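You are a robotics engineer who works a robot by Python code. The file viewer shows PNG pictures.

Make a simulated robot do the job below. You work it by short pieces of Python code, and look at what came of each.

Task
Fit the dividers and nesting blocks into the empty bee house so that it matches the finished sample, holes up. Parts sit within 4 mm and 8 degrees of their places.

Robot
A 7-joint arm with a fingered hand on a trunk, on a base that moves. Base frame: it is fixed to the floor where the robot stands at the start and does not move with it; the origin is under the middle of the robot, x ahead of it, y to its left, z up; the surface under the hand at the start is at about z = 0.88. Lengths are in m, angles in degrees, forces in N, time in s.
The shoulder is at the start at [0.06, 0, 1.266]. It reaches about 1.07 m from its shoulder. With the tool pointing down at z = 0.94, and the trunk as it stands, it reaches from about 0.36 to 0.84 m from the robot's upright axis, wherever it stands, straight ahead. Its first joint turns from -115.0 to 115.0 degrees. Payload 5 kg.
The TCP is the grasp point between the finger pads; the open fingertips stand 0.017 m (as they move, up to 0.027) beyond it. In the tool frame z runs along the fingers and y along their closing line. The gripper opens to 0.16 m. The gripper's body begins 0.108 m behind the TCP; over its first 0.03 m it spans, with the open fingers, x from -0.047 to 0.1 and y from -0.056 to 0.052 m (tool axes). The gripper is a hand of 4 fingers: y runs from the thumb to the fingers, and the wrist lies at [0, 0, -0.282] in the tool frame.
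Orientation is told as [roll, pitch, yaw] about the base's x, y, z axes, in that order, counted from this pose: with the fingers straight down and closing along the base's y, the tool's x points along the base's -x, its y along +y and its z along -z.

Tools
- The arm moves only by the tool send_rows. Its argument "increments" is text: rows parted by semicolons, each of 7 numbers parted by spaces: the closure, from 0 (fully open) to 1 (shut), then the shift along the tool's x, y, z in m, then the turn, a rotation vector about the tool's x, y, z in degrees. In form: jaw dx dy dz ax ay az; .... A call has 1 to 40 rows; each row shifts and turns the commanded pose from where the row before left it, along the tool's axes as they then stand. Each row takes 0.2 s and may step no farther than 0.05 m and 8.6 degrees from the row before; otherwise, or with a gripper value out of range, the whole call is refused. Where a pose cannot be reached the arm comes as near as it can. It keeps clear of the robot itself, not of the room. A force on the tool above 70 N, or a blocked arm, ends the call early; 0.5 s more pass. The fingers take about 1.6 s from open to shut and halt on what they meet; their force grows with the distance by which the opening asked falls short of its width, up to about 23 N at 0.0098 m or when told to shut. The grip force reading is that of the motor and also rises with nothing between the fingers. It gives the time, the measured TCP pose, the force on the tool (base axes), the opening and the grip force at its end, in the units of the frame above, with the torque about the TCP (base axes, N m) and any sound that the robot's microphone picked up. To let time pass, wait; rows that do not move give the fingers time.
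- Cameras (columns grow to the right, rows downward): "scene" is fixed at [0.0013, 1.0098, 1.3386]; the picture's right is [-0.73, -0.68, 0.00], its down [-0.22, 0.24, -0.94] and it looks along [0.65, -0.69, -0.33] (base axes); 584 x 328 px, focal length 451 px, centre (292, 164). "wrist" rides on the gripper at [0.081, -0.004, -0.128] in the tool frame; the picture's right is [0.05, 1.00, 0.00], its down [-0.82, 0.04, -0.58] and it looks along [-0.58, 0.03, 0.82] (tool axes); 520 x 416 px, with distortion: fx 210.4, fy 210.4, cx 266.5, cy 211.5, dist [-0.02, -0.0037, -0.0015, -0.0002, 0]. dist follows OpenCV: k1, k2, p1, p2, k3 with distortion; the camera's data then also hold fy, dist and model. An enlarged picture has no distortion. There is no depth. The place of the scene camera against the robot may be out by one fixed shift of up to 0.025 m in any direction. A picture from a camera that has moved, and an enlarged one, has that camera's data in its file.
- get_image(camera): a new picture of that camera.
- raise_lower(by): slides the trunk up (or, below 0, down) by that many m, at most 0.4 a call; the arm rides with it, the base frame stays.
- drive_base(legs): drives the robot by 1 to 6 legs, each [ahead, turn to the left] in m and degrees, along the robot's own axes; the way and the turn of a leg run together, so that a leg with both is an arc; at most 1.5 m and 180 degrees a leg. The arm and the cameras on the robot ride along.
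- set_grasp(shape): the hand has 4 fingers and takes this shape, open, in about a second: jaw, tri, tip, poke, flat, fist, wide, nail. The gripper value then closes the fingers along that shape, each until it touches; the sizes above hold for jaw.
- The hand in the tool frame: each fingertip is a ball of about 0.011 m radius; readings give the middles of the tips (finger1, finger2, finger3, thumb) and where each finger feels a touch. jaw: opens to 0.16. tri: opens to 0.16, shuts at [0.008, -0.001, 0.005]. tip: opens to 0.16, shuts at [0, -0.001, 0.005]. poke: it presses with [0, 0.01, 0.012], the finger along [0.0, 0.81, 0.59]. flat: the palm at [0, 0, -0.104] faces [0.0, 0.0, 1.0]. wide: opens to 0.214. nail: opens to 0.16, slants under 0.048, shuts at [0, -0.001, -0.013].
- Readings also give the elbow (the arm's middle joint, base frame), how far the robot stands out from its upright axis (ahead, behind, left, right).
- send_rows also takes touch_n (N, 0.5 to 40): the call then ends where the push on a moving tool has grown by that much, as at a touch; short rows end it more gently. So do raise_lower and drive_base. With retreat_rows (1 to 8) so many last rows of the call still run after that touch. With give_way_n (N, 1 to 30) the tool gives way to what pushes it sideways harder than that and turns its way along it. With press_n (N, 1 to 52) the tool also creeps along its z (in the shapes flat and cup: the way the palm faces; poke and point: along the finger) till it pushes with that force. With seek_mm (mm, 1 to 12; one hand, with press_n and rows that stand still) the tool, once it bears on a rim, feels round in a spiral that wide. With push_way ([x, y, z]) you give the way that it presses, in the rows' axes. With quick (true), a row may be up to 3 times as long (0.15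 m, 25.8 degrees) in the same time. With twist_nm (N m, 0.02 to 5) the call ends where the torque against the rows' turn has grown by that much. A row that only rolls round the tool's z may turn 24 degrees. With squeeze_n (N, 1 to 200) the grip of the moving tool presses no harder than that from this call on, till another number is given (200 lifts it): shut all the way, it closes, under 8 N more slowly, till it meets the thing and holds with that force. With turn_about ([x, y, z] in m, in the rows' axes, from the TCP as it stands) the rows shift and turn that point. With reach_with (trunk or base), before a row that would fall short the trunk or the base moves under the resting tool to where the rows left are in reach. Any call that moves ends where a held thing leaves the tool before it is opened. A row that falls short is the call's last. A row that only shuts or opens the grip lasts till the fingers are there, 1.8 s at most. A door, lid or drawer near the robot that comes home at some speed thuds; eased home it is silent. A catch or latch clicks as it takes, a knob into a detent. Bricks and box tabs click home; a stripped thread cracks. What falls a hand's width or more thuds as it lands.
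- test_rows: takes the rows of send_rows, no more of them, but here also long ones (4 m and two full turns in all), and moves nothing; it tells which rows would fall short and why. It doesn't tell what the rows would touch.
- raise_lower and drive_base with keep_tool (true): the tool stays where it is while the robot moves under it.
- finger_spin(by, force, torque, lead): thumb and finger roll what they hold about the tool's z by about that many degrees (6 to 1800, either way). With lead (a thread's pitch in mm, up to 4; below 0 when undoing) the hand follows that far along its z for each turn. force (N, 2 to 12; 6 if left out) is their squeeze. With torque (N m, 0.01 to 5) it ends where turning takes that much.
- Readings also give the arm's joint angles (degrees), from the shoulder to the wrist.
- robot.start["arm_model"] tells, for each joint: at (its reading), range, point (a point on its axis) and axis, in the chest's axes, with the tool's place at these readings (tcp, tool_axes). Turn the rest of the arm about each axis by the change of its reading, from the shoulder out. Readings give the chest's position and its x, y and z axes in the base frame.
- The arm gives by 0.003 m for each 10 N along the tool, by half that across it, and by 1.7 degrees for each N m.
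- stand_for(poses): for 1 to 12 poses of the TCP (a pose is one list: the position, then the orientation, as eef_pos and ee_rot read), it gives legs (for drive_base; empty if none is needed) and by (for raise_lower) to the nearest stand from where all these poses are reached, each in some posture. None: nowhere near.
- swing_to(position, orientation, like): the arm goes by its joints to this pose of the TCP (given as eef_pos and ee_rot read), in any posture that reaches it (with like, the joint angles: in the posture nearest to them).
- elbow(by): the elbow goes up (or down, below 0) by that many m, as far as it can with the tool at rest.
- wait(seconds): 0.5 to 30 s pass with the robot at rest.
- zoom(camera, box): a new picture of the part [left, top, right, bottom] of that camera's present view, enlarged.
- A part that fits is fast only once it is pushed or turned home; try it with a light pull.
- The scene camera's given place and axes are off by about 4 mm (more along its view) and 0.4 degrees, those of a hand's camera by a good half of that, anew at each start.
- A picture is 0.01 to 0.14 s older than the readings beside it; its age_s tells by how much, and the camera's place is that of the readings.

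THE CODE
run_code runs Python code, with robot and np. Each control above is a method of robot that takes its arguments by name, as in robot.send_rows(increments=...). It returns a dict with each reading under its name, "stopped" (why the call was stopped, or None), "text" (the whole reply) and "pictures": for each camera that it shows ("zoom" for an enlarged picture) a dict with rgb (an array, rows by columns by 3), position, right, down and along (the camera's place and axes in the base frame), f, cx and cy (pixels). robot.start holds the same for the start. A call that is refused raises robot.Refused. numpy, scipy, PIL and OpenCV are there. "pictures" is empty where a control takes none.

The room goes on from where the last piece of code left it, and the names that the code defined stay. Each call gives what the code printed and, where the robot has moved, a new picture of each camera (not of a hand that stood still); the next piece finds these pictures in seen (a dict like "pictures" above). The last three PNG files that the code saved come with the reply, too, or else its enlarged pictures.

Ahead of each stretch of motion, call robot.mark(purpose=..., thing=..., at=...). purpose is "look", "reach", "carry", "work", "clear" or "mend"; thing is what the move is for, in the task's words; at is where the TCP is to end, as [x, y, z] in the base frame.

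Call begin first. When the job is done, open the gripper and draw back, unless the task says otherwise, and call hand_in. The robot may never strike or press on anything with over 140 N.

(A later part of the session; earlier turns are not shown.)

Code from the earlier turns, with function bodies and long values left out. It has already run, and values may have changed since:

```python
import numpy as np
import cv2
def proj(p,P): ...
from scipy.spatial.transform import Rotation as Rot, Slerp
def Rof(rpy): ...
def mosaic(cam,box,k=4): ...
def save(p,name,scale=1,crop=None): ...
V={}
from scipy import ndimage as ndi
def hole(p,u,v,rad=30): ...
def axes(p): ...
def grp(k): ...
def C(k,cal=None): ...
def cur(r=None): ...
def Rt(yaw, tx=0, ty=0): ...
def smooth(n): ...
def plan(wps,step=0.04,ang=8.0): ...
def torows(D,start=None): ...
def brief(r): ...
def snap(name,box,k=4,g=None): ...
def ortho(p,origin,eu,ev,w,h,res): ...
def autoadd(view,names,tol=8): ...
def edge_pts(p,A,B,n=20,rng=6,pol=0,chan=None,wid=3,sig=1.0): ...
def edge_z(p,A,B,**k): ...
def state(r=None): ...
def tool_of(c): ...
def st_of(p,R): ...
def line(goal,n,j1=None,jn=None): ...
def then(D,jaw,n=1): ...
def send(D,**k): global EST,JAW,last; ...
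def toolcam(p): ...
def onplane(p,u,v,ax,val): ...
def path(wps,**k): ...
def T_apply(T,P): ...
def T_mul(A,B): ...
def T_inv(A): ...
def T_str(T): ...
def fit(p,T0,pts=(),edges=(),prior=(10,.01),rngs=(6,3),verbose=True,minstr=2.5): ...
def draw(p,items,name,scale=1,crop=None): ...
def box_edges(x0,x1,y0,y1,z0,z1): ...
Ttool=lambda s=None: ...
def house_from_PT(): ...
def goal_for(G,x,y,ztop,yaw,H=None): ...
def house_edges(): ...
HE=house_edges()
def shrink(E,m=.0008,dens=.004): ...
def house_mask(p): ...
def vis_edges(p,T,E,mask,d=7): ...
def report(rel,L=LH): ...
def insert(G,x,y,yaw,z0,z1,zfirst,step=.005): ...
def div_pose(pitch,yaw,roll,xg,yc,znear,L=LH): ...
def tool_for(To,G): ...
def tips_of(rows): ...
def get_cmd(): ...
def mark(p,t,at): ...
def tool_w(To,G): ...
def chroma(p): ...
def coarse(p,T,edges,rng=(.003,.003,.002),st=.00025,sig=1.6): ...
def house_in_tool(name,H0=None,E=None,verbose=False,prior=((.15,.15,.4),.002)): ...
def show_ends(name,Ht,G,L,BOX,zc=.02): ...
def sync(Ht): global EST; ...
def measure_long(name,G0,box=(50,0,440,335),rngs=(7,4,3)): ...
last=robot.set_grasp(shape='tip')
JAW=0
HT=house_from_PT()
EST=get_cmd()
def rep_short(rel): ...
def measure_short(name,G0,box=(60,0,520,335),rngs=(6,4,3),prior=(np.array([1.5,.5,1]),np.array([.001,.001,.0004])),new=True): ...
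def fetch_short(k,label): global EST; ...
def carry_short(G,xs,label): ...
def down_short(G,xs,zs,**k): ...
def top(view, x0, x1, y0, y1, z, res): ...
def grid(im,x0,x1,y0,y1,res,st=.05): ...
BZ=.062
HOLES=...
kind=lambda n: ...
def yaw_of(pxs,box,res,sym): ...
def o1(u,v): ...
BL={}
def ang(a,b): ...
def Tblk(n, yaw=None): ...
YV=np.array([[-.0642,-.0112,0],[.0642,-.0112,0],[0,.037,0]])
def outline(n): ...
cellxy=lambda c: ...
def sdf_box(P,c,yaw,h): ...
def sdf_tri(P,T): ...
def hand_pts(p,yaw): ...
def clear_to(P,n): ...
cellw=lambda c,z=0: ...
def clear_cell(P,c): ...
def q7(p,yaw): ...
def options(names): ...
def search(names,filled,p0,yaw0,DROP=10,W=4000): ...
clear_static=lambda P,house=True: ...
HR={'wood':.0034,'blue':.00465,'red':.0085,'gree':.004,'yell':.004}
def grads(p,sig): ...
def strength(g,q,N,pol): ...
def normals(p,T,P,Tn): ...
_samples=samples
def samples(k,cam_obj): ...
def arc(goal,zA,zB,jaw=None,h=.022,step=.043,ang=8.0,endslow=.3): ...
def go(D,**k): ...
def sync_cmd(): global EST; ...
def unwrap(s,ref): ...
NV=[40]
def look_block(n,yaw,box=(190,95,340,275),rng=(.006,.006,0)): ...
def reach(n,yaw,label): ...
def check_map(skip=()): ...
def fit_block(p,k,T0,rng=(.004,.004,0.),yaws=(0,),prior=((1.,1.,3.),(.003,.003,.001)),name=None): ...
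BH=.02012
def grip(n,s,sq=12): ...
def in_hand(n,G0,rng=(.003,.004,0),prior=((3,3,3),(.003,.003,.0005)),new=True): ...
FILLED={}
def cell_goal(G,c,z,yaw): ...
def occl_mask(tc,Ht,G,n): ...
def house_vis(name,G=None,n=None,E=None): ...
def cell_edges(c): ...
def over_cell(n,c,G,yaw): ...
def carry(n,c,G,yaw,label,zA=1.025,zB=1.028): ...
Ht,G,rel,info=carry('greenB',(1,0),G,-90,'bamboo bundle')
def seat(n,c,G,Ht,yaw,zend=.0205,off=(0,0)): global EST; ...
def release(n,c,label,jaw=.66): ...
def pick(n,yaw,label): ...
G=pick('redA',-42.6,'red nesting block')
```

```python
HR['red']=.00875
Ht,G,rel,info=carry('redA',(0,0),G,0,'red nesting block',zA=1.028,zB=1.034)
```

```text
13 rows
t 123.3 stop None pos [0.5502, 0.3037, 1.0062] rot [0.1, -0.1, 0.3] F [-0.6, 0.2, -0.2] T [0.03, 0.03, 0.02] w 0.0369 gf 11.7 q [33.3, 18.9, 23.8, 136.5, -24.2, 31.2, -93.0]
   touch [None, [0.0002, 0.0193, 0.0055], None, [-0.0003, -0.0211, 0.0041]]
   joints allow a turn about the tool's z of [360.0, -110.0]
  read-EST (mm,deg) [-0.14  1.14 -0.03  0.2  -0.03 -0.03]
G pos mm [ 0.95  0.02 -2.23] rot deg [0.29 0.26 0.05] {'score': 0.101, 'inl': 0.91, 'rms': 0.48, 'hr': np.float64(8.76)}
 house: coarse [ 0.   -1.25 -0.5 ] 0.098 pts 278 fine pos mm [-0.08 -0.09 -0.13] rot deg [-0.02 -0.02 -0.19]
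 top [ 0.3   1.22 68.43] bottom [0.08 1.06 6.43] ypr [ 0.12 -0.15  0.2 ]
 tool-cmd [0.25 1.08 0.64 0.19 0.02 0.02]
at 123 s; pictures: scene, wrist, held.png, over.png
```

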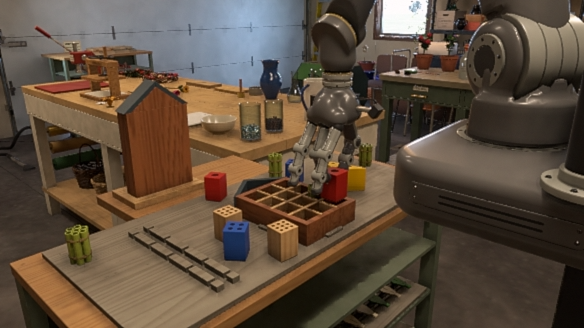

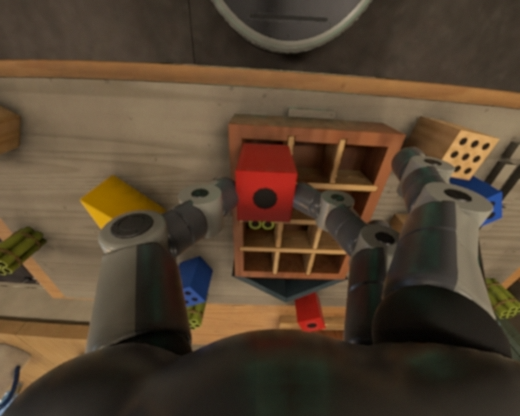

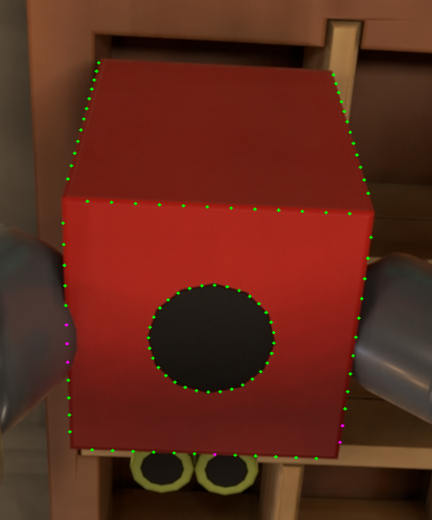

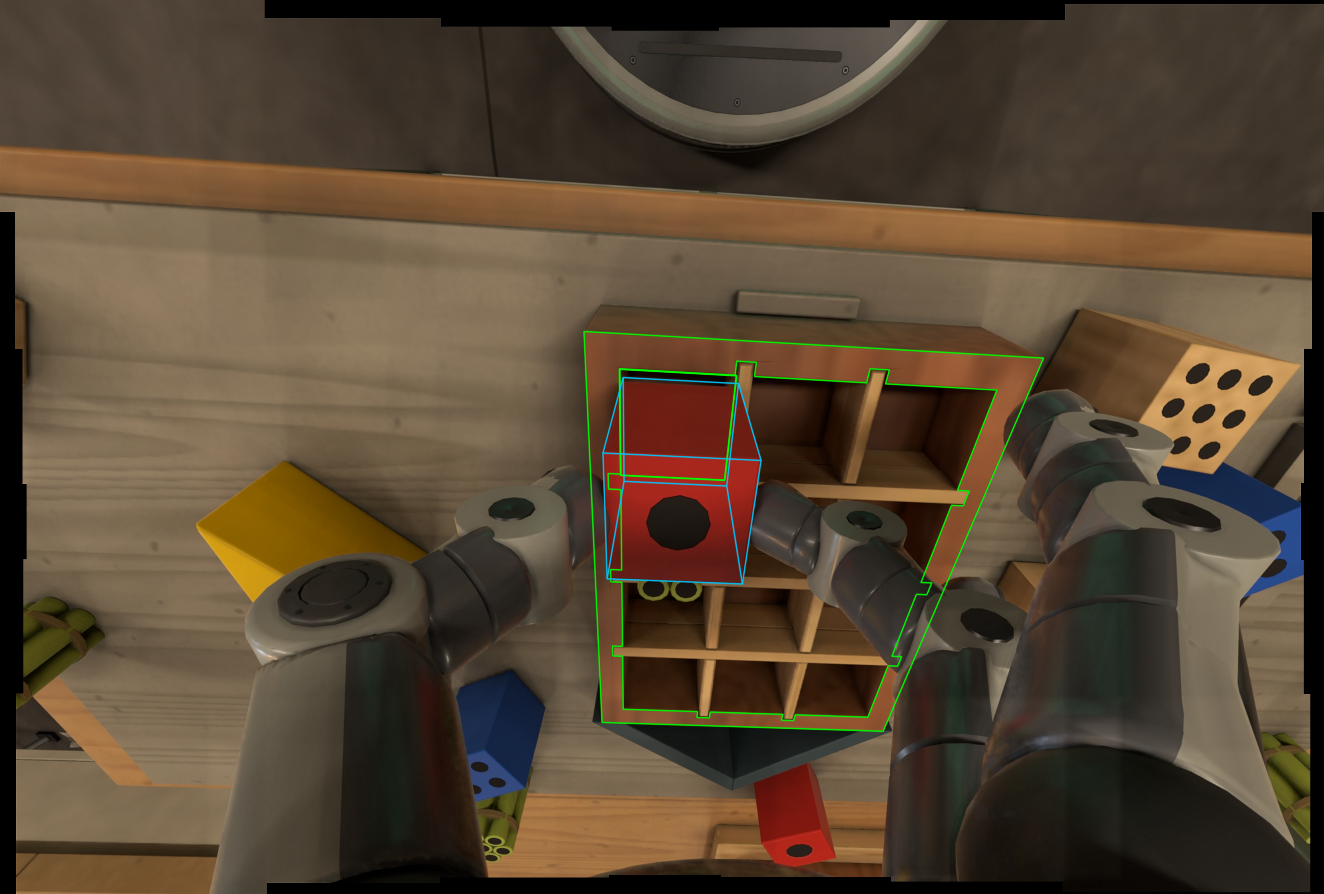

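```python
def finish(n,c,G,Ht,yaw,label,zend=.0205):
    z=seat(n,c,G,Ht,yaw,zend)
    G2,info=in_hand(n,G,rng=(.002,.002,0)); d=T_mul(T_inv(G),G2)
    ok=z<zend+.004 and info['inl']>.6 and np.linalg.norm(d[1])<.002 and np.degrees(Rot.from_matrix(d[0]).magnitude())<2.5
    print(' shift in hand',T_str(d),'ok',ok); assert ok,'not seated'
    release(n,c,label)
finish('redA',(0,0),G,Ht,0,'red nesting block')
G=pick('woodB',-31.3,'wooden nesting block')
Ht,G,rel,info=carry('woodB',(0,1),G,-90,'wooden nesting block',zA=1.028,zB=1.034)
```

```text
t 126.2 stop stopped in row 11: the force on the tool changed by as much as was asked; the commanded pose now lies on the row's line, as far along as the tool got pos [0.5498, 0.3025, 0.9606] rot [0.1, -0.2, 0.3] F [0.9, -0.7, 1.4] T [0.01, -0.02, 0.03] w 0.037 gf 11.9 q [28.2, 25.9, 18.0, 136.5, -28.4, 23.1, -85.4]
   touch [None, [0.0003, 0.0203, 0.0055], None, [0.0005, -0.0205, 0.004]]
   joints allow a turn about the tool's z of [360.0, -110.0]
   stopped in row 11 the force on the tool changed by as much as was asked; the commanded pose now lies on the row's line, as far along as the tool got
  read-EST (mm,deg) [0. 0. 0. 0. 0. 0.]
 block top over the rim, mm 22.2
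G pos mm [ 1.11 -0.03 -2.76] rot deg [ 0.34  0.61 -0.01] {'score': 0.091, 'inl': 0.8, 'rms': 0.5, 'hr': np.float64(8.73)}
 shift in hand pos mm [ 0.16 -0.05 -0.52] rot deg [ 0.05  0.36 -0.06] ok True
t 127.8 stop None pos [0.5498, 0.3026, 0.9605] rot [0.1, -0.2, 0.3] F [0.5, 0.5, -0.5] T [0.03, -0.04, -0.02] w 0.0538 gf 0.1 q [28.3, 25.9, 18.1, 136.5, -28.4, 23.1, -85.4]
   mean force [0.09, -0.02, 0.39]
   joints allow a turn about the tool's z of [360.0, -110.0]
  read-EST (mm,deg) [ 0.   0.1 -0.1  0.   0.   0. ]
11 rows
t 130.4 stop None pos [0.534, 0.0061, 0.9811] rot [0.0, 0.1, -31.4] F [0.1, 0.2, 0.6] T [0.02, -0.03, -0.02] w 0.0621 gf 0.0 q [57.4, 33.6, 11.6, 113.3, -21.6, 39.8, -105.8]
   joints allow a turn about the tool's z of [360.0, -90.0]
  read-EST (mm,deg) [-1.02 -1.92 -1.78 -0.1   0.05  0.09]
woodB seen at [  0.5358   0.0088   0.9556 -30.8863  -0.0937   0.0554] map [ 0.5353  0.0084 58.6713] {'score': 0.116, 'inl': 0.92, 'rms': 0.52, 'hr': np.float64(3.47)}
t 133.7 stop None pos [0.5363, 0.0077, 0.9525] rot [0.1, 0.2, -30.9] F [0.2, 0.3, 0.1] T [-0.04, -0.02, 0.02] w 0.0368 gf 12.2 q [56.4, 37.1, 10.7, 113.1, -21.9, 36.0, -104.0]
   mean force [0.06, 0.08, -0.16]
   touch [None, [-0.0004, 0.0187, 0.0066], None, [0.0002, -0.0228, 0.0041]]
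   joints allow a turn about the tool's z of [360.0, -90.0]
  read-EST (mm,deg) [ 0.72 -0.71 -0.38 -0.01  0.19  0.12]
[[0.0296, 0.1064, -0.0014], [0.0002, 0.0261, 0.0052], [-0.0296, 0.1074, -0.0029], [0.0, -0.0324, 0.0044]]
G pos mm [ 0.89 -1.13 -2.19] rot deg [-0.25  0.24  0.13] {'score': 0.115, 'inl': 0.9, 'rms': 0.53, 'hr': np.float64(3.5)}
14 rows
t 137.0 stop None pos [0.551, 0.3492, 1.0043] rot [-0.3, 0.0, -89.8] F [0.4, 0.0, -0.4] T [0.01, 0.02, 0.01] w 0.0368 gf 12.7 q [13.6, 17.6, 10.6, 137.0, -15.1, 30.3, -3.5]
   touch [None, [0.0002, 0.0187, 0.006], None, [-0.0007, -0.0216, 0.0042]]
   joints allow a turn about the tool's z of [290.0, -210.0]
  read-EST (mm,deg) [ 0.64 -0.14 -1.68 -0.07  0.24  0.05]
G pos mm [ 0.89 -1.07 -2.31] rot deg [-0.52 -0.45  0.09] {'score': 0.124, 'inl': 0.83, 'rms': 0.73, 'hr': np.float64(3.48)}
 house: coarse [ 0.25 -0.75  1.  ] 0.092 pts 202 fine pos mm [-0.03 -0.03 -0.18] rot deg [-0.08 -0.24  0.02]
 top [ 0.13  0.71 67.1 ] bottom [0.17 0.05 5.11] ypr [ 0.02 -0.61 -0.03]
 tool-cmd [ 0.06  0.71 -0.52 -0.02  0.08  0.24]
at 137 s; pictures: scene, wrist, blk.png, held.png, over.png
```

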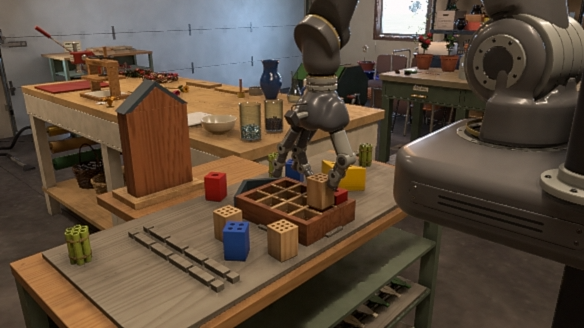

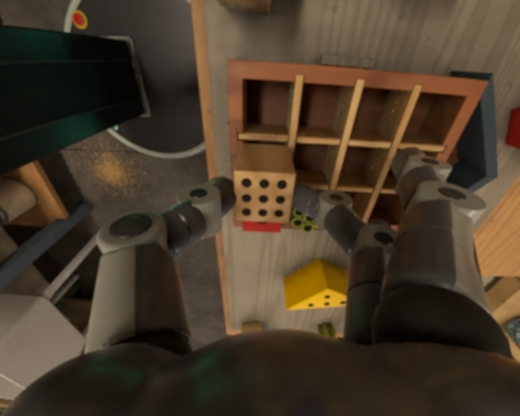

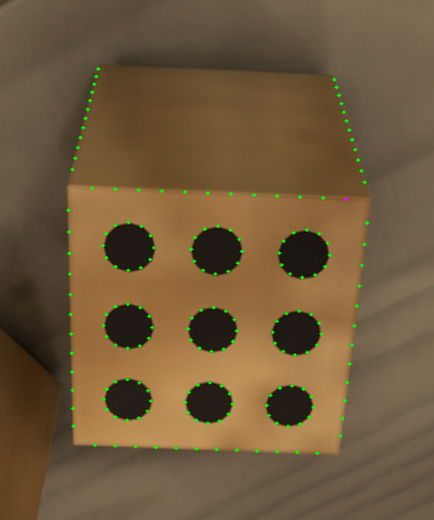

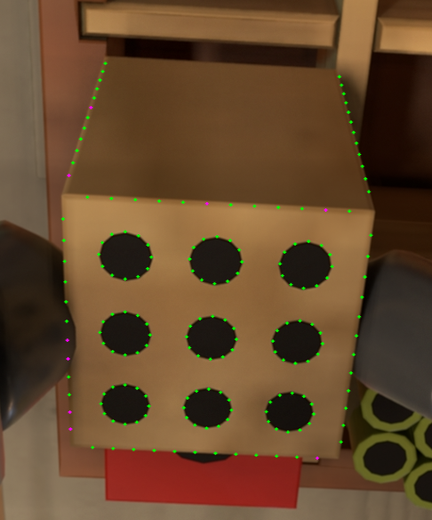

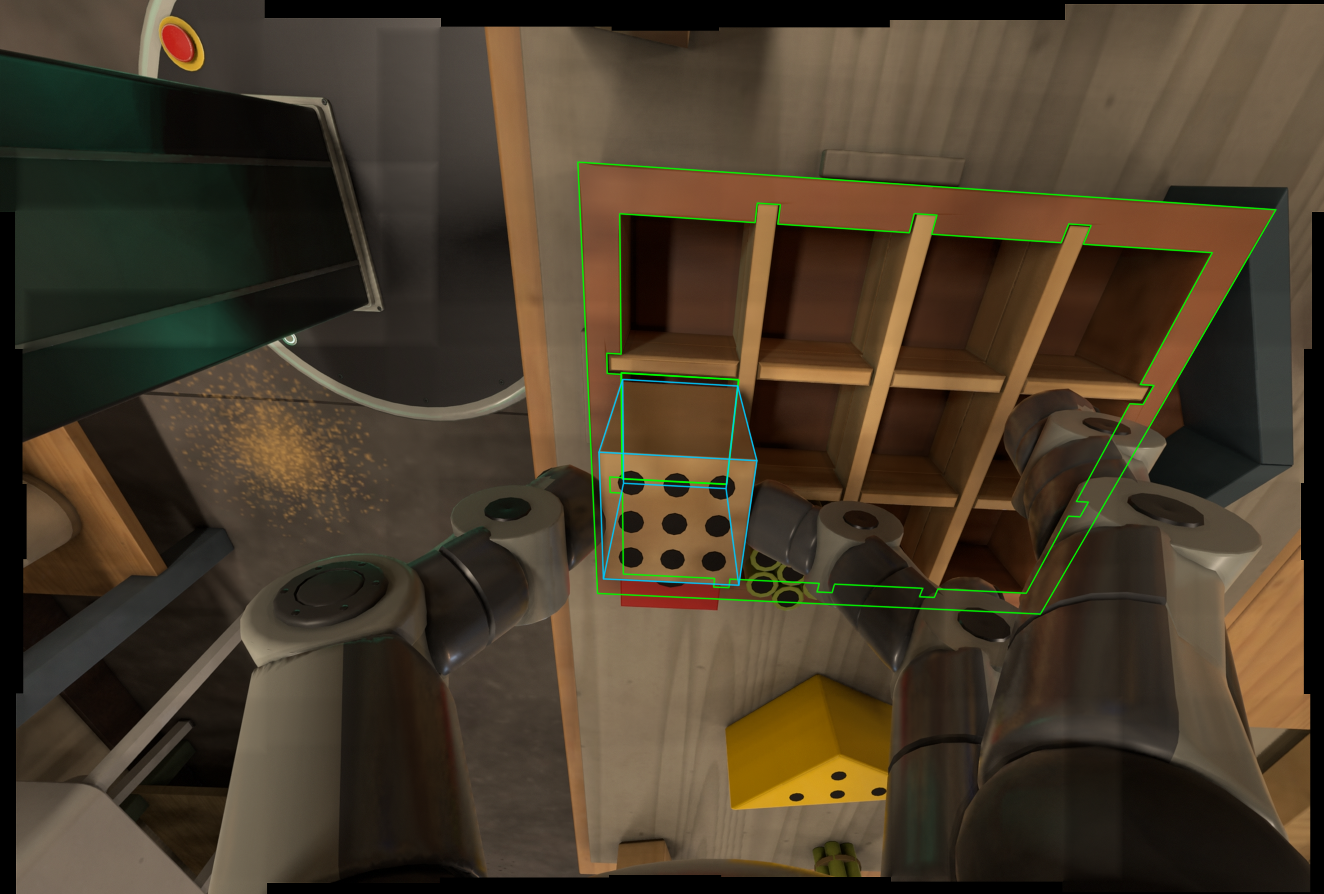

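```python
HR['wood']=.00348
G=(Rot.from_rotvec([-.4,-.1,.1],degrees=True).as_matrix(),G[1])
finish('woodB',(0,1),G,Ht,-90,'wooden nesting block')
G=pick('blueA',-152.6,'blue nesting block')
Ht,G,rel,info=carry('blueA',(2,0),G,-180,'blue nesting block',zA=1.028,zB=1.034)
```

```text
t 140.0 stop stopped in row 11: the force on the tool changed by as much as was asked; the commanded pose now lies on the row's line, as far along as the tool got pos [0.5506, 0.3486, 0.9604] rot [-0.3, 0.0, -89.7] F [0.0, 0.1, -0.3] T [-0.02, 0.0, -0.02] w 0.0369 gf 11.7 q [11.2, 24.8, 7.9, 137.1, -15.8, 21.9, 1.2]
   touch [None, [-0.0001, 0.0192, 0.0063], None, [-0.0003, -0.0224, 0.0041]]
   joints allow a turn about the tool's z of [270.0, -210.0]
   stopped in row 11 the force on the tool changed by as much as was asked; the commanded pose now lies on the row's line, as far along as the tool got
  read-EST (mm,deg) [0. 0. 0. 0. 0. 0.]
 block top over the rim, mm 22.1
G pos mm [ 1.05 -1.06 -2.73] rot deg [-0.11  0.22  0.19] {'score': 0.128, 'inl': 0.77, 'rms': 0.83, 'hr': np.float64(3.48)}
 shift in hand pos mm [ 0.16  0.01 -0.42] rot deg [0.29 0.32 0.09] ok True
t 141.5 stop None pos [0.5507, 0.3486, 0.9603] rot [-0.3, 0.0, -89.7] F [-0.1, 0.1, -0.3] T [0.02, 0.04, 0.02] w 0.0546 gf 0.2 q [11.2, 24.8, 7.9, 137.0, -15.8, 21.9, 1.2]
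   mean force [0.05, 0.0, 0.34]
   joints allow a turn about the tool's z of [270.0, -210.0]
  read-EST (mm,deg) [ 0.1  0.  -0.1  0.   0.   0. ]
11 rows
t 144.2 stop None pos [0.7608, 0.1983, 0.983] rot [-0.2, -0.2, -152.4] F [0.2, -0.7, 0.1] T [0.0, -0.02, 0.01] w 0.062 gf 0.0 q [12.7, 43.3, -6.6, 93.5, -6.9, 51.1, 28.1]
   joints allow a turn about the tool's z of [220.0, -230.0]
  read-EST (mm,deg) [-0.96 -0.07  0.12  0.2   0.08  0.27]
blueA seen at [   0.7629    0.1967    0.9547 -153.065     0.1034   -0.6229] map [ 0.762   0.1979 27.4744] {'score': 0.102, 'inl': 0.93, 'rms': 0.51, 'hr': np.float64(4.92)}
t 147.0 stop None pos [0.7615, 0.1983, 0.9528] rot [0.0, -0.2, -153.1] F [-0.6, 0.6, -0.3] T [0.02, -0.02, 0.0] w 0.0379 gf 12.4 q [12.9, 46.3, -6.5, 93.1, -5.5, 47.9, 29.1]
   mean force [-0.34, -0.06, -0.1]
   touch [None, [-0.0003, 0.0184, 0.0065], None, [0.0002, -0.0217, 0.0034]]
   joints allow a turn about the tool's z of [210.0, -230.0]
  read-EST (mm,deg) [-1.18  1.12 -0.08 -0.04 -0.09  0.18]
[[0.03, 0.1158, -0.0069], [-0.0005, 0.0267, 0.0062], [-0.0297, 0.1141, -0.0056], [0.0003, -0.0313, 0.0041]]
G pos mm [-0.21 -0.38 -1.51] rot deg [-0.24  0.93  0.02] {'score': 0.091, 'inl': 0.93, 'rms': 0.71, 'hr': np.float64(4.94)}
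9 rows
t 149.2 stop None pos [0.6468, 0.3016, 1.0059] rot [-0.3, -1.2, -179.9] F [0.3, -0.2, -1.3] T [0.02, 0.0, -0.02] w 0.0374 gf 12.1 q [-1.4, 27.5, -12.2, 119.4, -0.5, 40.8, 62.9]
   touch [None, [-0.0003, 0.0198, 0.0064], None, [0.0001, -0.0213, 0.004]]
   joints allow a turn about the tool's z of [200.0, -280.0]
  read-EST (mm,deg) [ 1.67 -0.69 -0.75 -0.06  0.06  0.26]
G pos mm [-0.08 -0.38 -1.73] rot deg [-0.2   0.88 -0.01] {'score': 0.11, 'inl': 0.84, 'rms': 0.97, 'hr': np.float64(4.93)}
 house: coarse [ 0.25 -0.75  1.  ] 0.105 pts 206 fine pos mm [-0.01 -0.13 -0.5 ] rot deg [ 0.1  -0.18  0.09]
 top [ 0.03  0.96 67.24] bottom [-0.22  0.88  5.24] ypr [-0.07 -0.07  0.24]
 tool-cmd [-0.11  0.96 -0.48 -0.1  -0.1   0.18]
at 149 s; pictures: scene, wrist, blk.png, held.png, over.png
```

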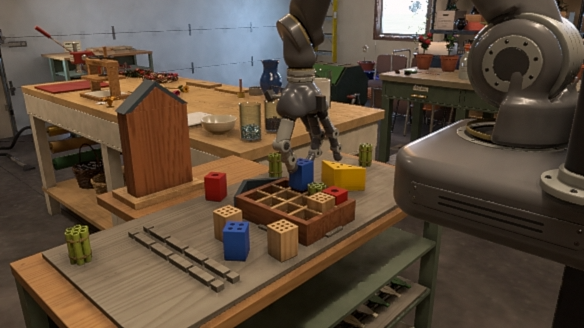

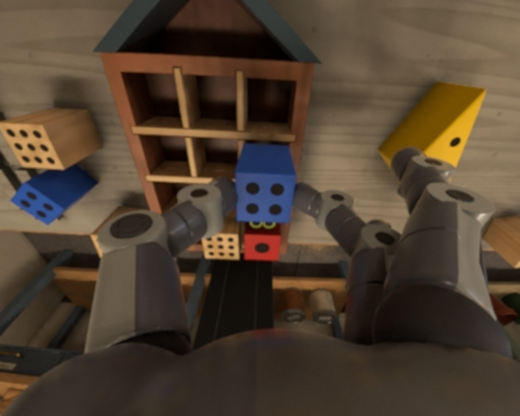

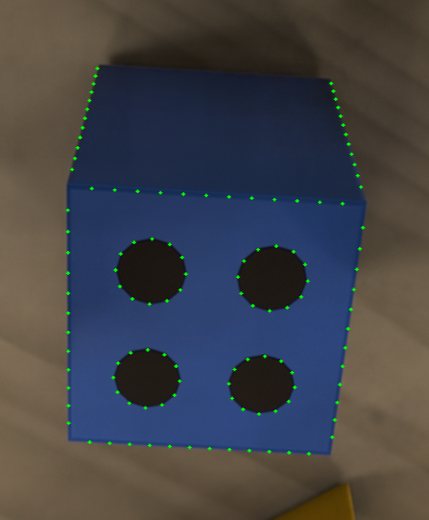

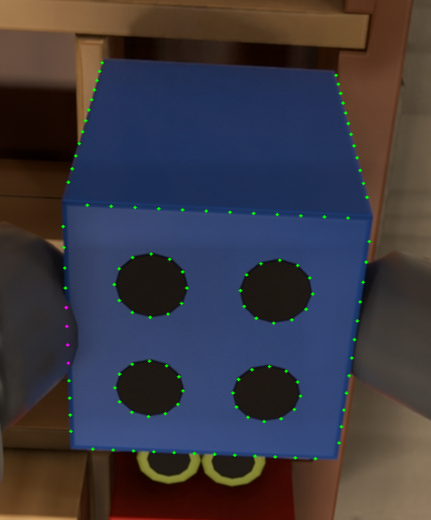

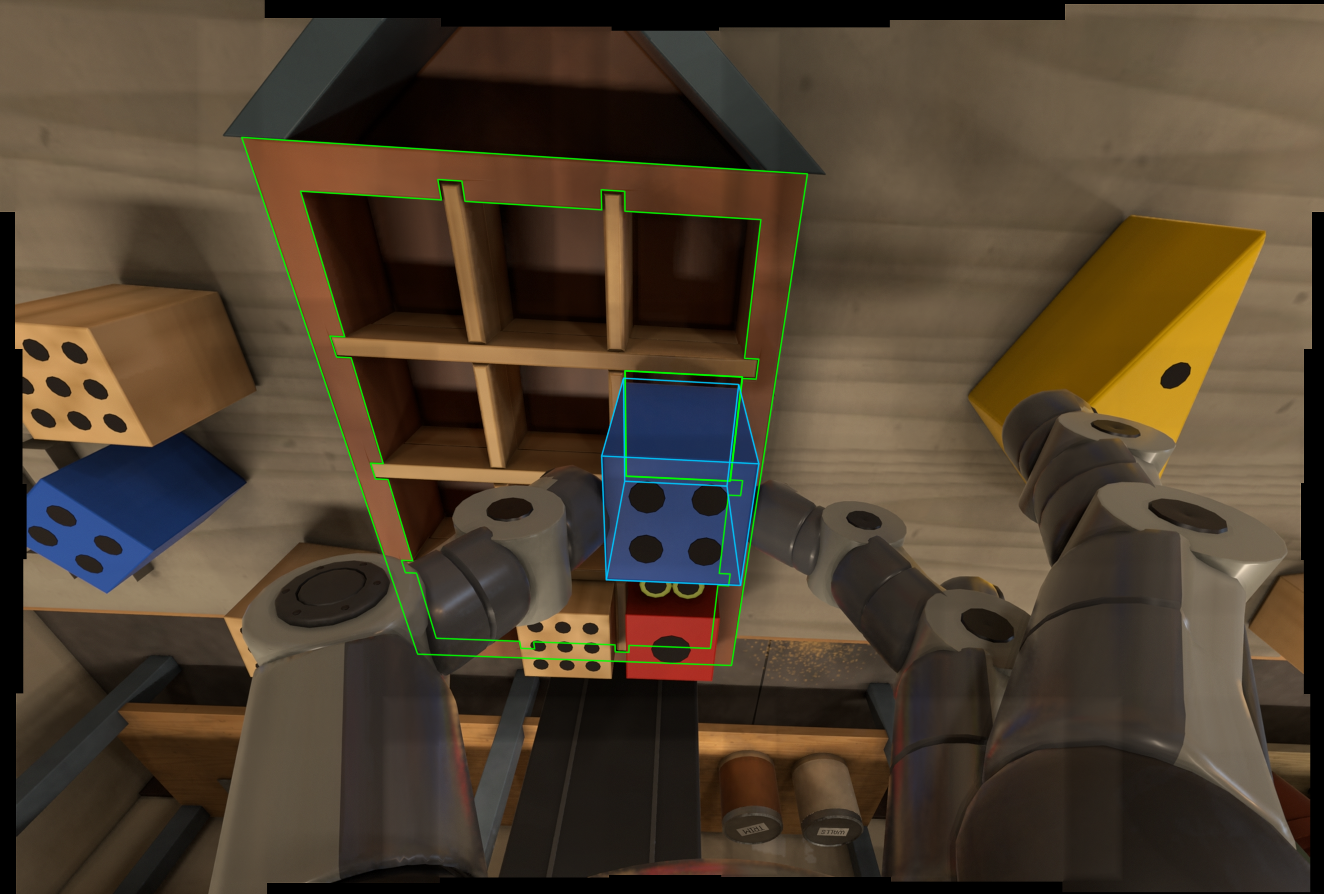

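```python
print(NV, [k for k in V if k[0]=='w'][-10:])
def hole_geom(nm,k,T):
    tc=toolcam(V[nm]); out=[]
    for h in HOLES[k]:
        u,v=proj(tc,T_apply(T,h))[0]; u,v=hole(V[nm],u,v,rad=70); out.append(onplane(tc,u,v,2,T[1][2]))
    out=np.array(out); A=np.c_[HOLES[k][:,:2],np.ones(len(out))]; M=np.linalg.lstsq(A,out[:,:2],rcond=None)[0]; print(nm,k,'affine',M[:2].round(4).tolist(),'centre',M[2]*1e3)
for nm in('w%d'%(NV[0]-1),'w%d'%NV[0]): hole_geom(nm,'blue',(np.eye(3),np.array([0,-.0004,-.002])))
hole_geom('w%d'%(NV[0]-5),'wood',(np.eye(3),np.array([.001,-.001,-.0022])))
tc=toolcam(V['w%d'%(NV[0]-1)])
_=draw(tc,[((np.eye(3),np.array([0.0002,-.0004,-.002])),box_edges(-BH,BH,-BH,BH,0,.06),(0,255,0))],'fit.png',2,(180,180,640,720))
V['sx']=mosaic('scene',[270,145,345,200],6); c=C('sx')
Tw=T_mul(HT,T_mul(T_inv(Ht),G))
_=draw(c,[(Tw,box_edges(-BH,BH,-BH,BH,0,.06),(0,255,0))],'fit2.png',3,(170,40,420,330))
```

```text
[56] ['w47', 'w48', 'w49', 'w50', 'w51', 'w52', 'w53', 'w54', 'w55', 'w56']
w55 blue affine [[0.9812, -0.0001], [-0.0031, 0.9847]] centre [ 0.3262 -0.4071]
w56 blue affine [[0.9819, -0.0004], [-0.0022, 0.9845]] centre [ 0.348  -0.3731]
w51 wood affine [[0.9926, 0.0031], [-0.0053, 0.9911]] centre [ 0.9708 -1.1385]
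at 149 s; pictures: fit.png, fit2.png
```

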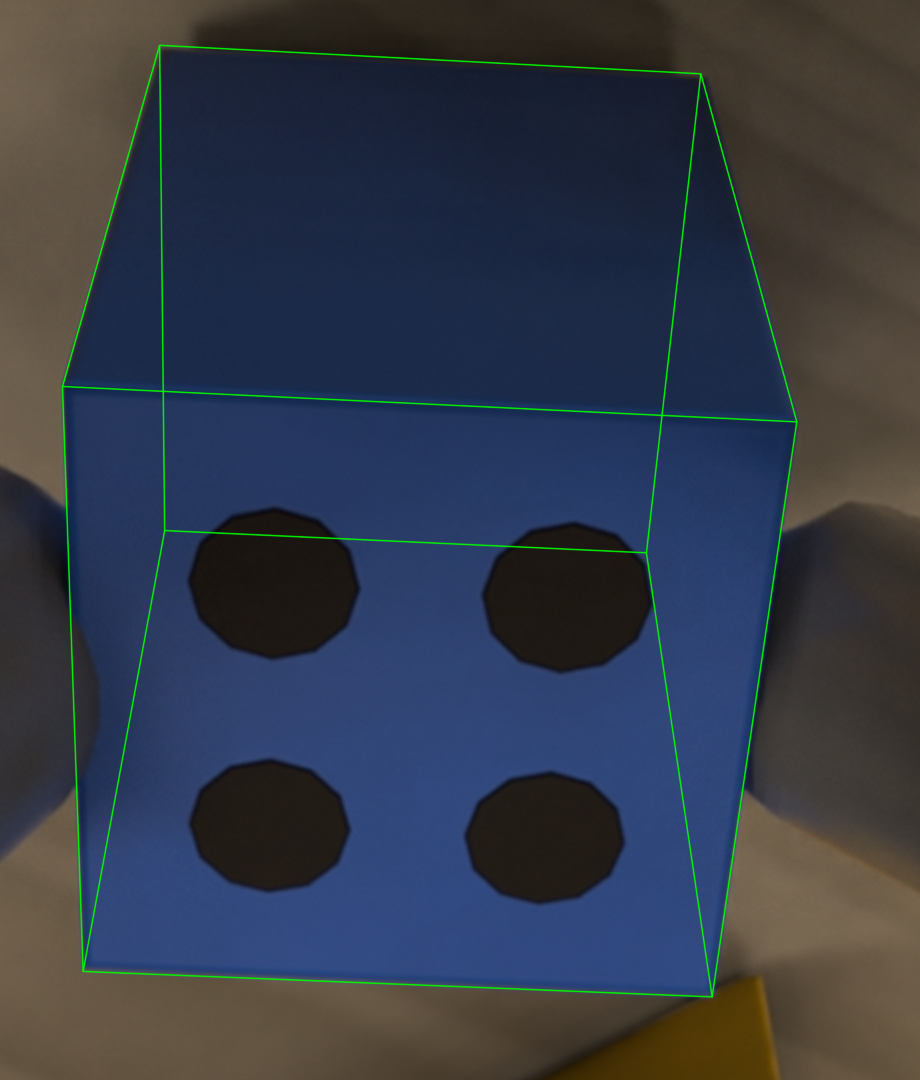

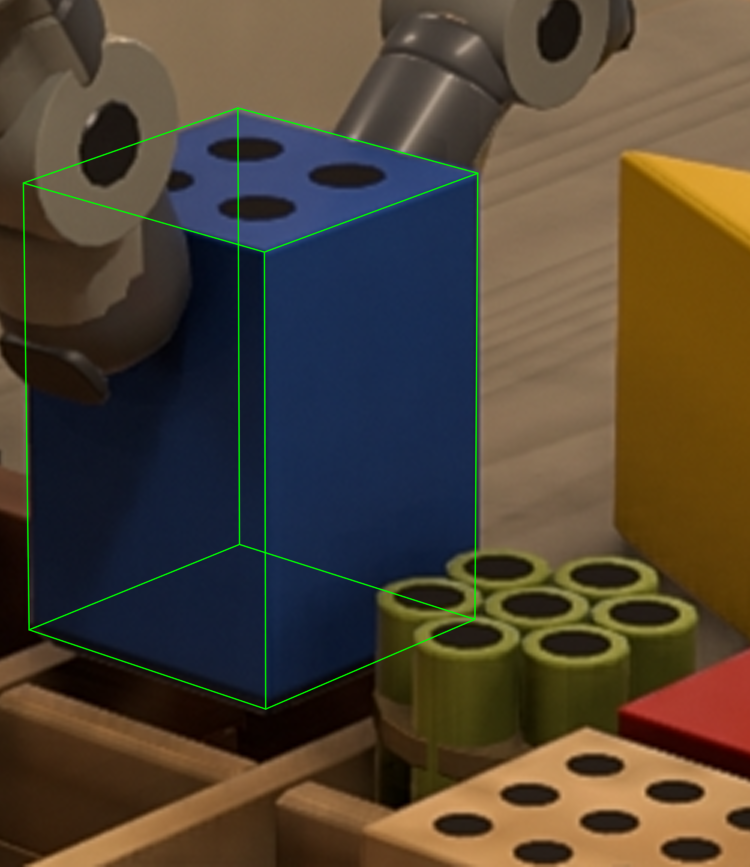

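```python
HOLES['blue']*=.983; HOLES['wood']*=.992; HR['blue']=.0049
def samples(k,cam_obj):
    P,Tn,pol=_samples(k,cam_obj); m=np.abs(P[:,2]-.0602)<1e-6; P[m,2]=.0598
    return np.vstack([P,P[m]+Tn[m]*.001,P[m]-Tn[m]*.001]),np.vstack([Tn,Tn[m],Tn[m]]),np.r_[pol,pol[m],pol[m]]
G,info=in_hand('blueA',(np.eye(3),np.array([0.0002,-.0004,-.002])),rng=(.001,.001,0),new=False)
rel=T_mul(T_inv(Ht),G); print((T_apply(rel,[[0,0,0],[0,0,BZ]])-np.r_[cellxy((2,0)),0])*1e3)
assert np.degrees(Rot.from_matrix(G[0]).magnitude())<.7
finish('blueA',(2,0),G,Ht,-180,'blue nesting block')
G=pick('woodA',-167.0,'wooden nesting block')
Ht,G,rel,info=carry('woodA',(3,0),G,-180,'wooden nesting block',zA=1.028,zB=1.034)
```

```text
G pos mm [ 0.28 -0.39 -2.13] rot deg [-0.2   0.02  0.02] {'score': 0.128, 'inl': 0.87, 'rms': 0.31, 'hr': np.float64(4.9)}
[[ 0.4032  0.9716 67.6293]
 [-0.778   0.8941  5.6406]]
t 151.8 stop None pos [0.6458, 0.3019, 0.9608] rot [-0.2, 0.3, -179.9] F [-0.2, -0.2, 1.2] T [-0.02, 0.0, 0.0] w 0.0375 gf 11.9 q [0.3, 32.5, -10.3, 120.6, 4.4, 32.0, 62.9]
   touch [None, [0.0005, 0.0198, 0.006], None, [-0.0006, -0.0209, 0.0026]]
   joints allow a turn about the tool's z of [190.0, -290.0]
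  read-EST (mm,deg) [ 1.14 -0.38  1.77 -0.06 -0.   -0.32]
 block top over the rim, mm 20.5
G pos mm [ 0.39 -0.39 -2.43] rot deg [-0.39  1.31 -0.07] {'score': 0.094, 'inl': 0.73, 'rms': 0.6, 'hr': np.float64(4.91)}
 shift in hand pos mm [ 0.11  0.   -0.3 ] rot deg [-0.19  1.29 -0.09] ok True
t 153.3 stop None pos [0.6453, 0.302, 0.9608] rot [-0.2, 0.3, -179.9] F [-0.2, 0.1, -0.3] T [-0.02, -0.01, -0.01] w 0.0545 gf 0.1 q [0.3, 32.4, -10.3, 120.7, 4.5, 31.9, 62.9]
   mean force [0.19, 0.01, 0.42]
   joints allow a turn about the tool's z of [190.0, -290.0]
  read-EST (mm,deg) [ 0.64 -0.28  1.77 -0.06 -0.   -0.32]
13 rows
t 156.4 stop None pos [0.5425, -0.0618, 0.9815] rot [-0.1, -0.1, -167.0] F [-0.1, 0.1, -0.6] T [0.0, -0.01, -0.01] w 0.0629 gf 0.1 q [44.1, 39.1, -10.0, 102.2, -2.3, 46.2, 6.8]
   joints allow a turn about the tool's z of [250.0, -220.0]
  read-EST (mm,deg) [-0.19  0.11 -1.38 -0.    0.07  0.12]
woodA seen at [   0.5427   -0.064     0.9549 -167.2116   -0.1516    0.0201] map [ 0.5428 -0.0624 12.9946] {'score': 0.106, 'inl': 0.87, 'rms': 0.26, 'hr': np.float64(3.47)}
t 159.5 stop None pos [0.5437, -0.0644, 0.9533] rot [0.0, -0.1, -167.0] F [-0.1, 0.6, -0.4] T [0.04, 0.01, 0.01] w 0.0367 gf 11.7 q [44.6, 42.3, -9.4, 101.8, -0.6, 42.7, 7.2]
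   mean force [0.17, 0.21, -0.33]
   touch [None, [0.0002, 0.0194, 0.0062], None, [-0.0005, -0.0218, 0.0045]]
   joints allow a turn about the tool's z of [240.0, -220.0]
  read-EST (mm,deg) [ 1.11 -0.91  0.42  0.21 -0.02  0.1 ]
[[0.0301, 0.1079, -0.0023], [-0.0003, 0.0264, 0.0061], [-0.0305, 0.1064, -0.0025], [0.0005, -0.0324, 0.0047]]
G pos mm [-0.19 -1.39 -2.3 ] rot deg [-1.14 -0.08  0.19] {'score': 0.111, 'inl': 0.97, 'rms': 0.45, 'hr': np.float64(3.48)}
15 rows
t 162.9 stop None pos [0.6921, 0.3013, 1.0083] rot [-1.4, 0.2, -179.5] F [-0.4, -0.7, -0.7] T [0.02, 0.01, -0.04] w 0.0366 gf 12.0 q [1.9, 31.4, -8.7, 111.7, -1.7, 43.7, 62.4]
   touch [None, [-0.0002, 0.0199, 0.0053], None, [0.0, -0.0219, 0.0045]]
   joints allow a turn about the tool's z of [200.0, -280.0]
  read-EST (mm,deg) [-0.84 -0.13  2.46  0.18  0.26 -0.11]
G pos mm [ 0.06 -1.32 -2.45] rot deg [-0.94 -0.11  0.14] {'score': 0.131, 'inl': 0.91, 'rms': 0.39, 'hr': np.float64(3.48)}
 house: coarse [ 0.75 -1.25 -1.  ] 0.104 pts 181 fine pos mm [-0.05  0.2  -0.21] rot deg [-0.02  0.02 -0.2 ]
 top [-0.31  1.2  68.87] bottom [-0.31  1.45  6.87] ypr [0.25 0.23 0.01]
 tool-cmd [-0.56  1.28  1.22  0.2   0.02 -0.02]
at 163 s; pictures: scene, wrist, blk.png, held.png, over.png
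```

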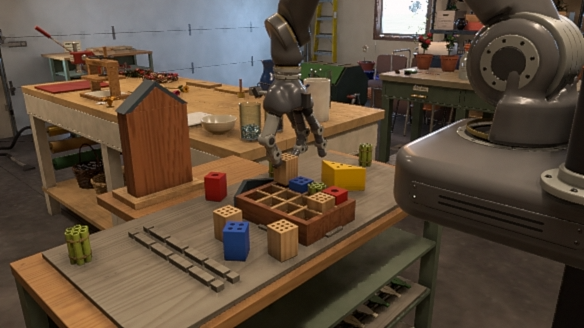

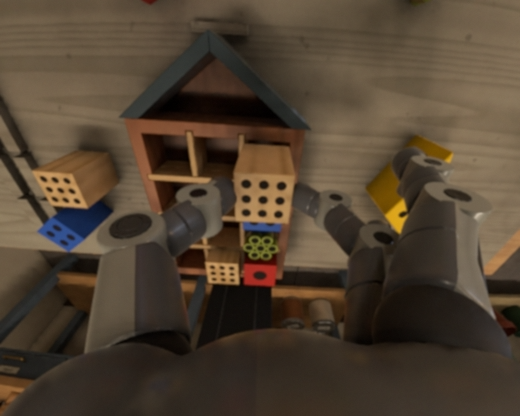

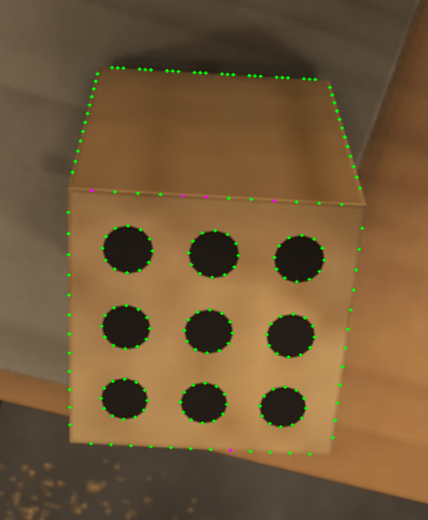

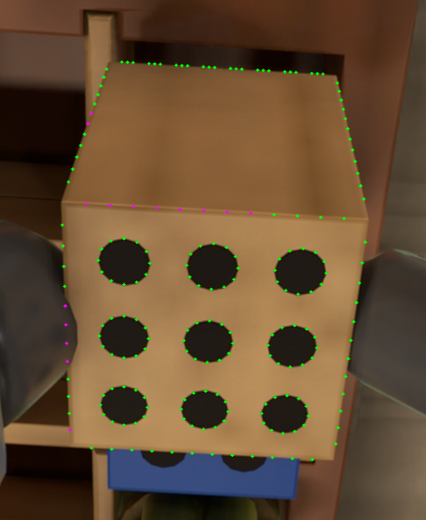

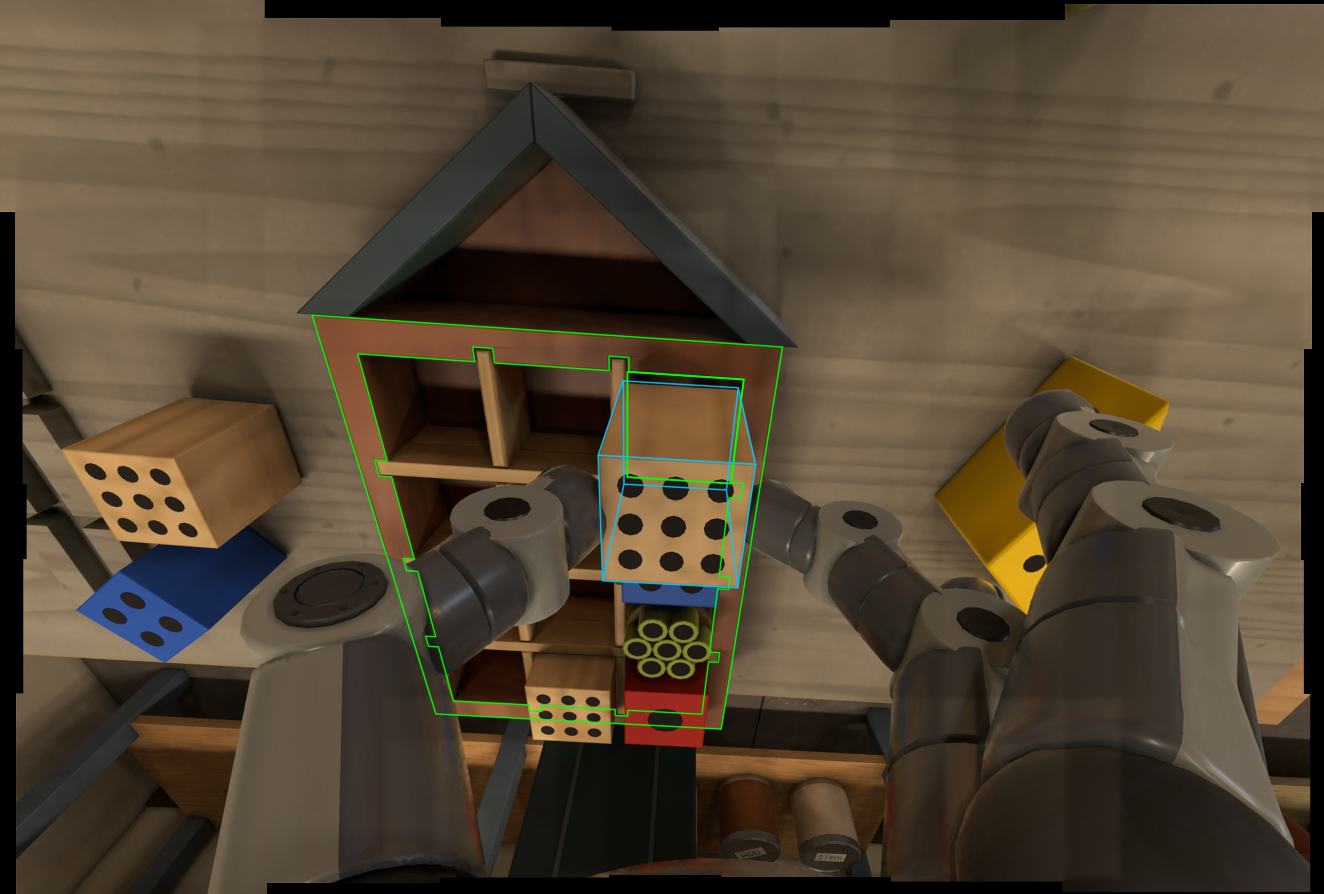

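```python
finish('woodA',(3,0),G,Ht,-180,'wooden nesting block')
G=pick('greenC',-164.0,'bamboo bundle')
Ht,G,rel,info=carry('greenC',(3,2),G,-90,'bamboo bundle',zA=1.028,zB=1.034)
```

```text
t 165.9 stop stopped in row 11: the force on the tool changed by as much as was asked; the commanded pose now lies on the row's line, as far along as the tool got pos [0.6932, 0.2995, 0.96] rot [-0.9, 0.1, 180.0] F [0.9, 0.5, 0.5] T [0.0, 0.0, 0.03] w 0.0366 gf 12.2 q [3.3, 36.7, -7.0, 111.4, -0.2, 37.6, 64.7]
   touch [None, [-0.0003, 0.0196, 0.0056], None, [-0.0008, -0.022, 0.0038]]
   joints allow a turn about the tool's z of [190.0, -280.0]
   stopped in row 11 the force on the tool changed by as much as was asked; the commanded pose now lies on the row's line, as far along as the tool got
  read-EST (mm,deg) [0. 0. 0. 0. 0. 0.]
 block top over the rim, mm 21.8
G pos mm [ 0.18 -1.32 -2.74] rot deg [-0.99  0.47  0.05] {'score': 0.117, 'inl': 0.8, 'rms': 0.32, 'hr': np.float64(3.49)}
 shift in hand pos mm [ 0.12 -0.   -0.3 ] rot deg [-0.05  0.58 -0.09] ok True
t 167.4 stop None pos [0.6932, 0.2995, 0.9598] rot [-0.9, 0.1, 179.9] F [0.2, -0.4, 0.8] T [0.01, 0.0, 0.02] w 0.0542 gf 0.0 q [3.3, 36.7, -7.0, 111.4, -0.2, 37.6, 64.7]
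   mean force [-0.02, 0.15, 0.44]
   joints allow a turn about the tool's z of [190.0, -280.0]
  read-EST (mm,deg) [ 0.   0.  -0.2 -0.1 -0.  -0. ]
8 rows
t 169.5 stop None pos [0.8432, 0.1894, 0.9828] rot [-0.1, 0.1, -163.8] F [0.8, 0.4, 1.1] T [-0.01, 0.0, -0.01] w 0.0619 gf 0.1 q [13.1, 53.2, -5.6, 73.5, -11.2, 62.7, 38.5]
   joints allow a turn about the tool's z of [200.0, -230.0]
  read-EST (mm,deg) [ 0.68 -0.16 -0.08  0.2   0.12 -0.07]
greenC seen at [   0.8432    0.1881    0.9551 -164.2353   -0.0193    0.0209] map [ 0.8427  0.1891 16.0323] {'score': 0.15, 'inl': 1.0, 'rms': 0.24, 'hr': np.float64(4.48)}
t 172.8 stop None pos [0.8434, 0.1883, 0.9531] rot [-0.1, 0.0, -163.9] F [0.1, 0.2, 0.8] T [0.0, -0.03, 0.02] w 0.0354 gf 12.3 q [13.2, 56.1, -5.4, 72.9, -10.2, 60.1, 39.2]
   mean force [-0.03, -0.02, -0.1]
   touch [None, [-0.0003, 0.0201, 0.0066], None, [-0.0007, -0.0201, 0.0048]]
   joints allow a turn about the tool's z of [190.0, -230.0]
  read-EST (mm,deg) [ 0.3  -0.26  0.22  0.34  0.1   0.03]
[[0.0297, 0.1062, -0.001], [-0.0004, 0.0279, 0.0059], [-0.0304, 0.1064, -0.0013], [0.0004, -0.0299, 0.0038]]
G pos mm [-0.59  0.31 -2.02] rot deg [-0.39 -0.1  -0.31] {'score': 0.15, 'inl': 1.0, 'rms': 0.19, 'hr': np.float64(4.49)}
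15 rows
t 176.2 stop None pos [0.6903, 0.399, 1.007] rot [-0.5, 0.0, -90.6] F [-0.3, 0.0, -0.7] T [0.03, -0.02, -0.04] w 0.0348 gf 12.0 q [6.0, 31.5, 10.5, 111.8, -20.2, 44.1, 0.3]
   touch [None, [-0.0001, 0.0204, 0.0057], None, [-0.0014, -0.0202, 0.0039]]
   joints allow a turn about the tool's z of [270.0, -200.0]
  read-EST (mm,deg) [-1.89  0.04  0.86 -0.42 -0.1   0.11]
G pos mm [-0.46  0.25 -2.02] rot deg [ 0.01 -0.05 -0.41] {'score': 0.15, 'inl': 1.0, 'rms': 0.04, 'hr': np.float64(4.5)}
 house: coarse [ 1.75 -1.   -0.5 ] 0.104 pts 137 fine pos mm [-0.25  0.09 -0.05] rot deg [ 0.13 -0.23  0.31]
 top [-1.03  0.81 67.65] bottom [-1.71  0.74  5.65] ypr [-0.21 -0.07  0.63]
 tool-cmd [-0.97  0.68  0.15 -0.31 -0.12  0.23]
at 176 s; pictures: scene, wrist, blk.png, held.png, over.png
```

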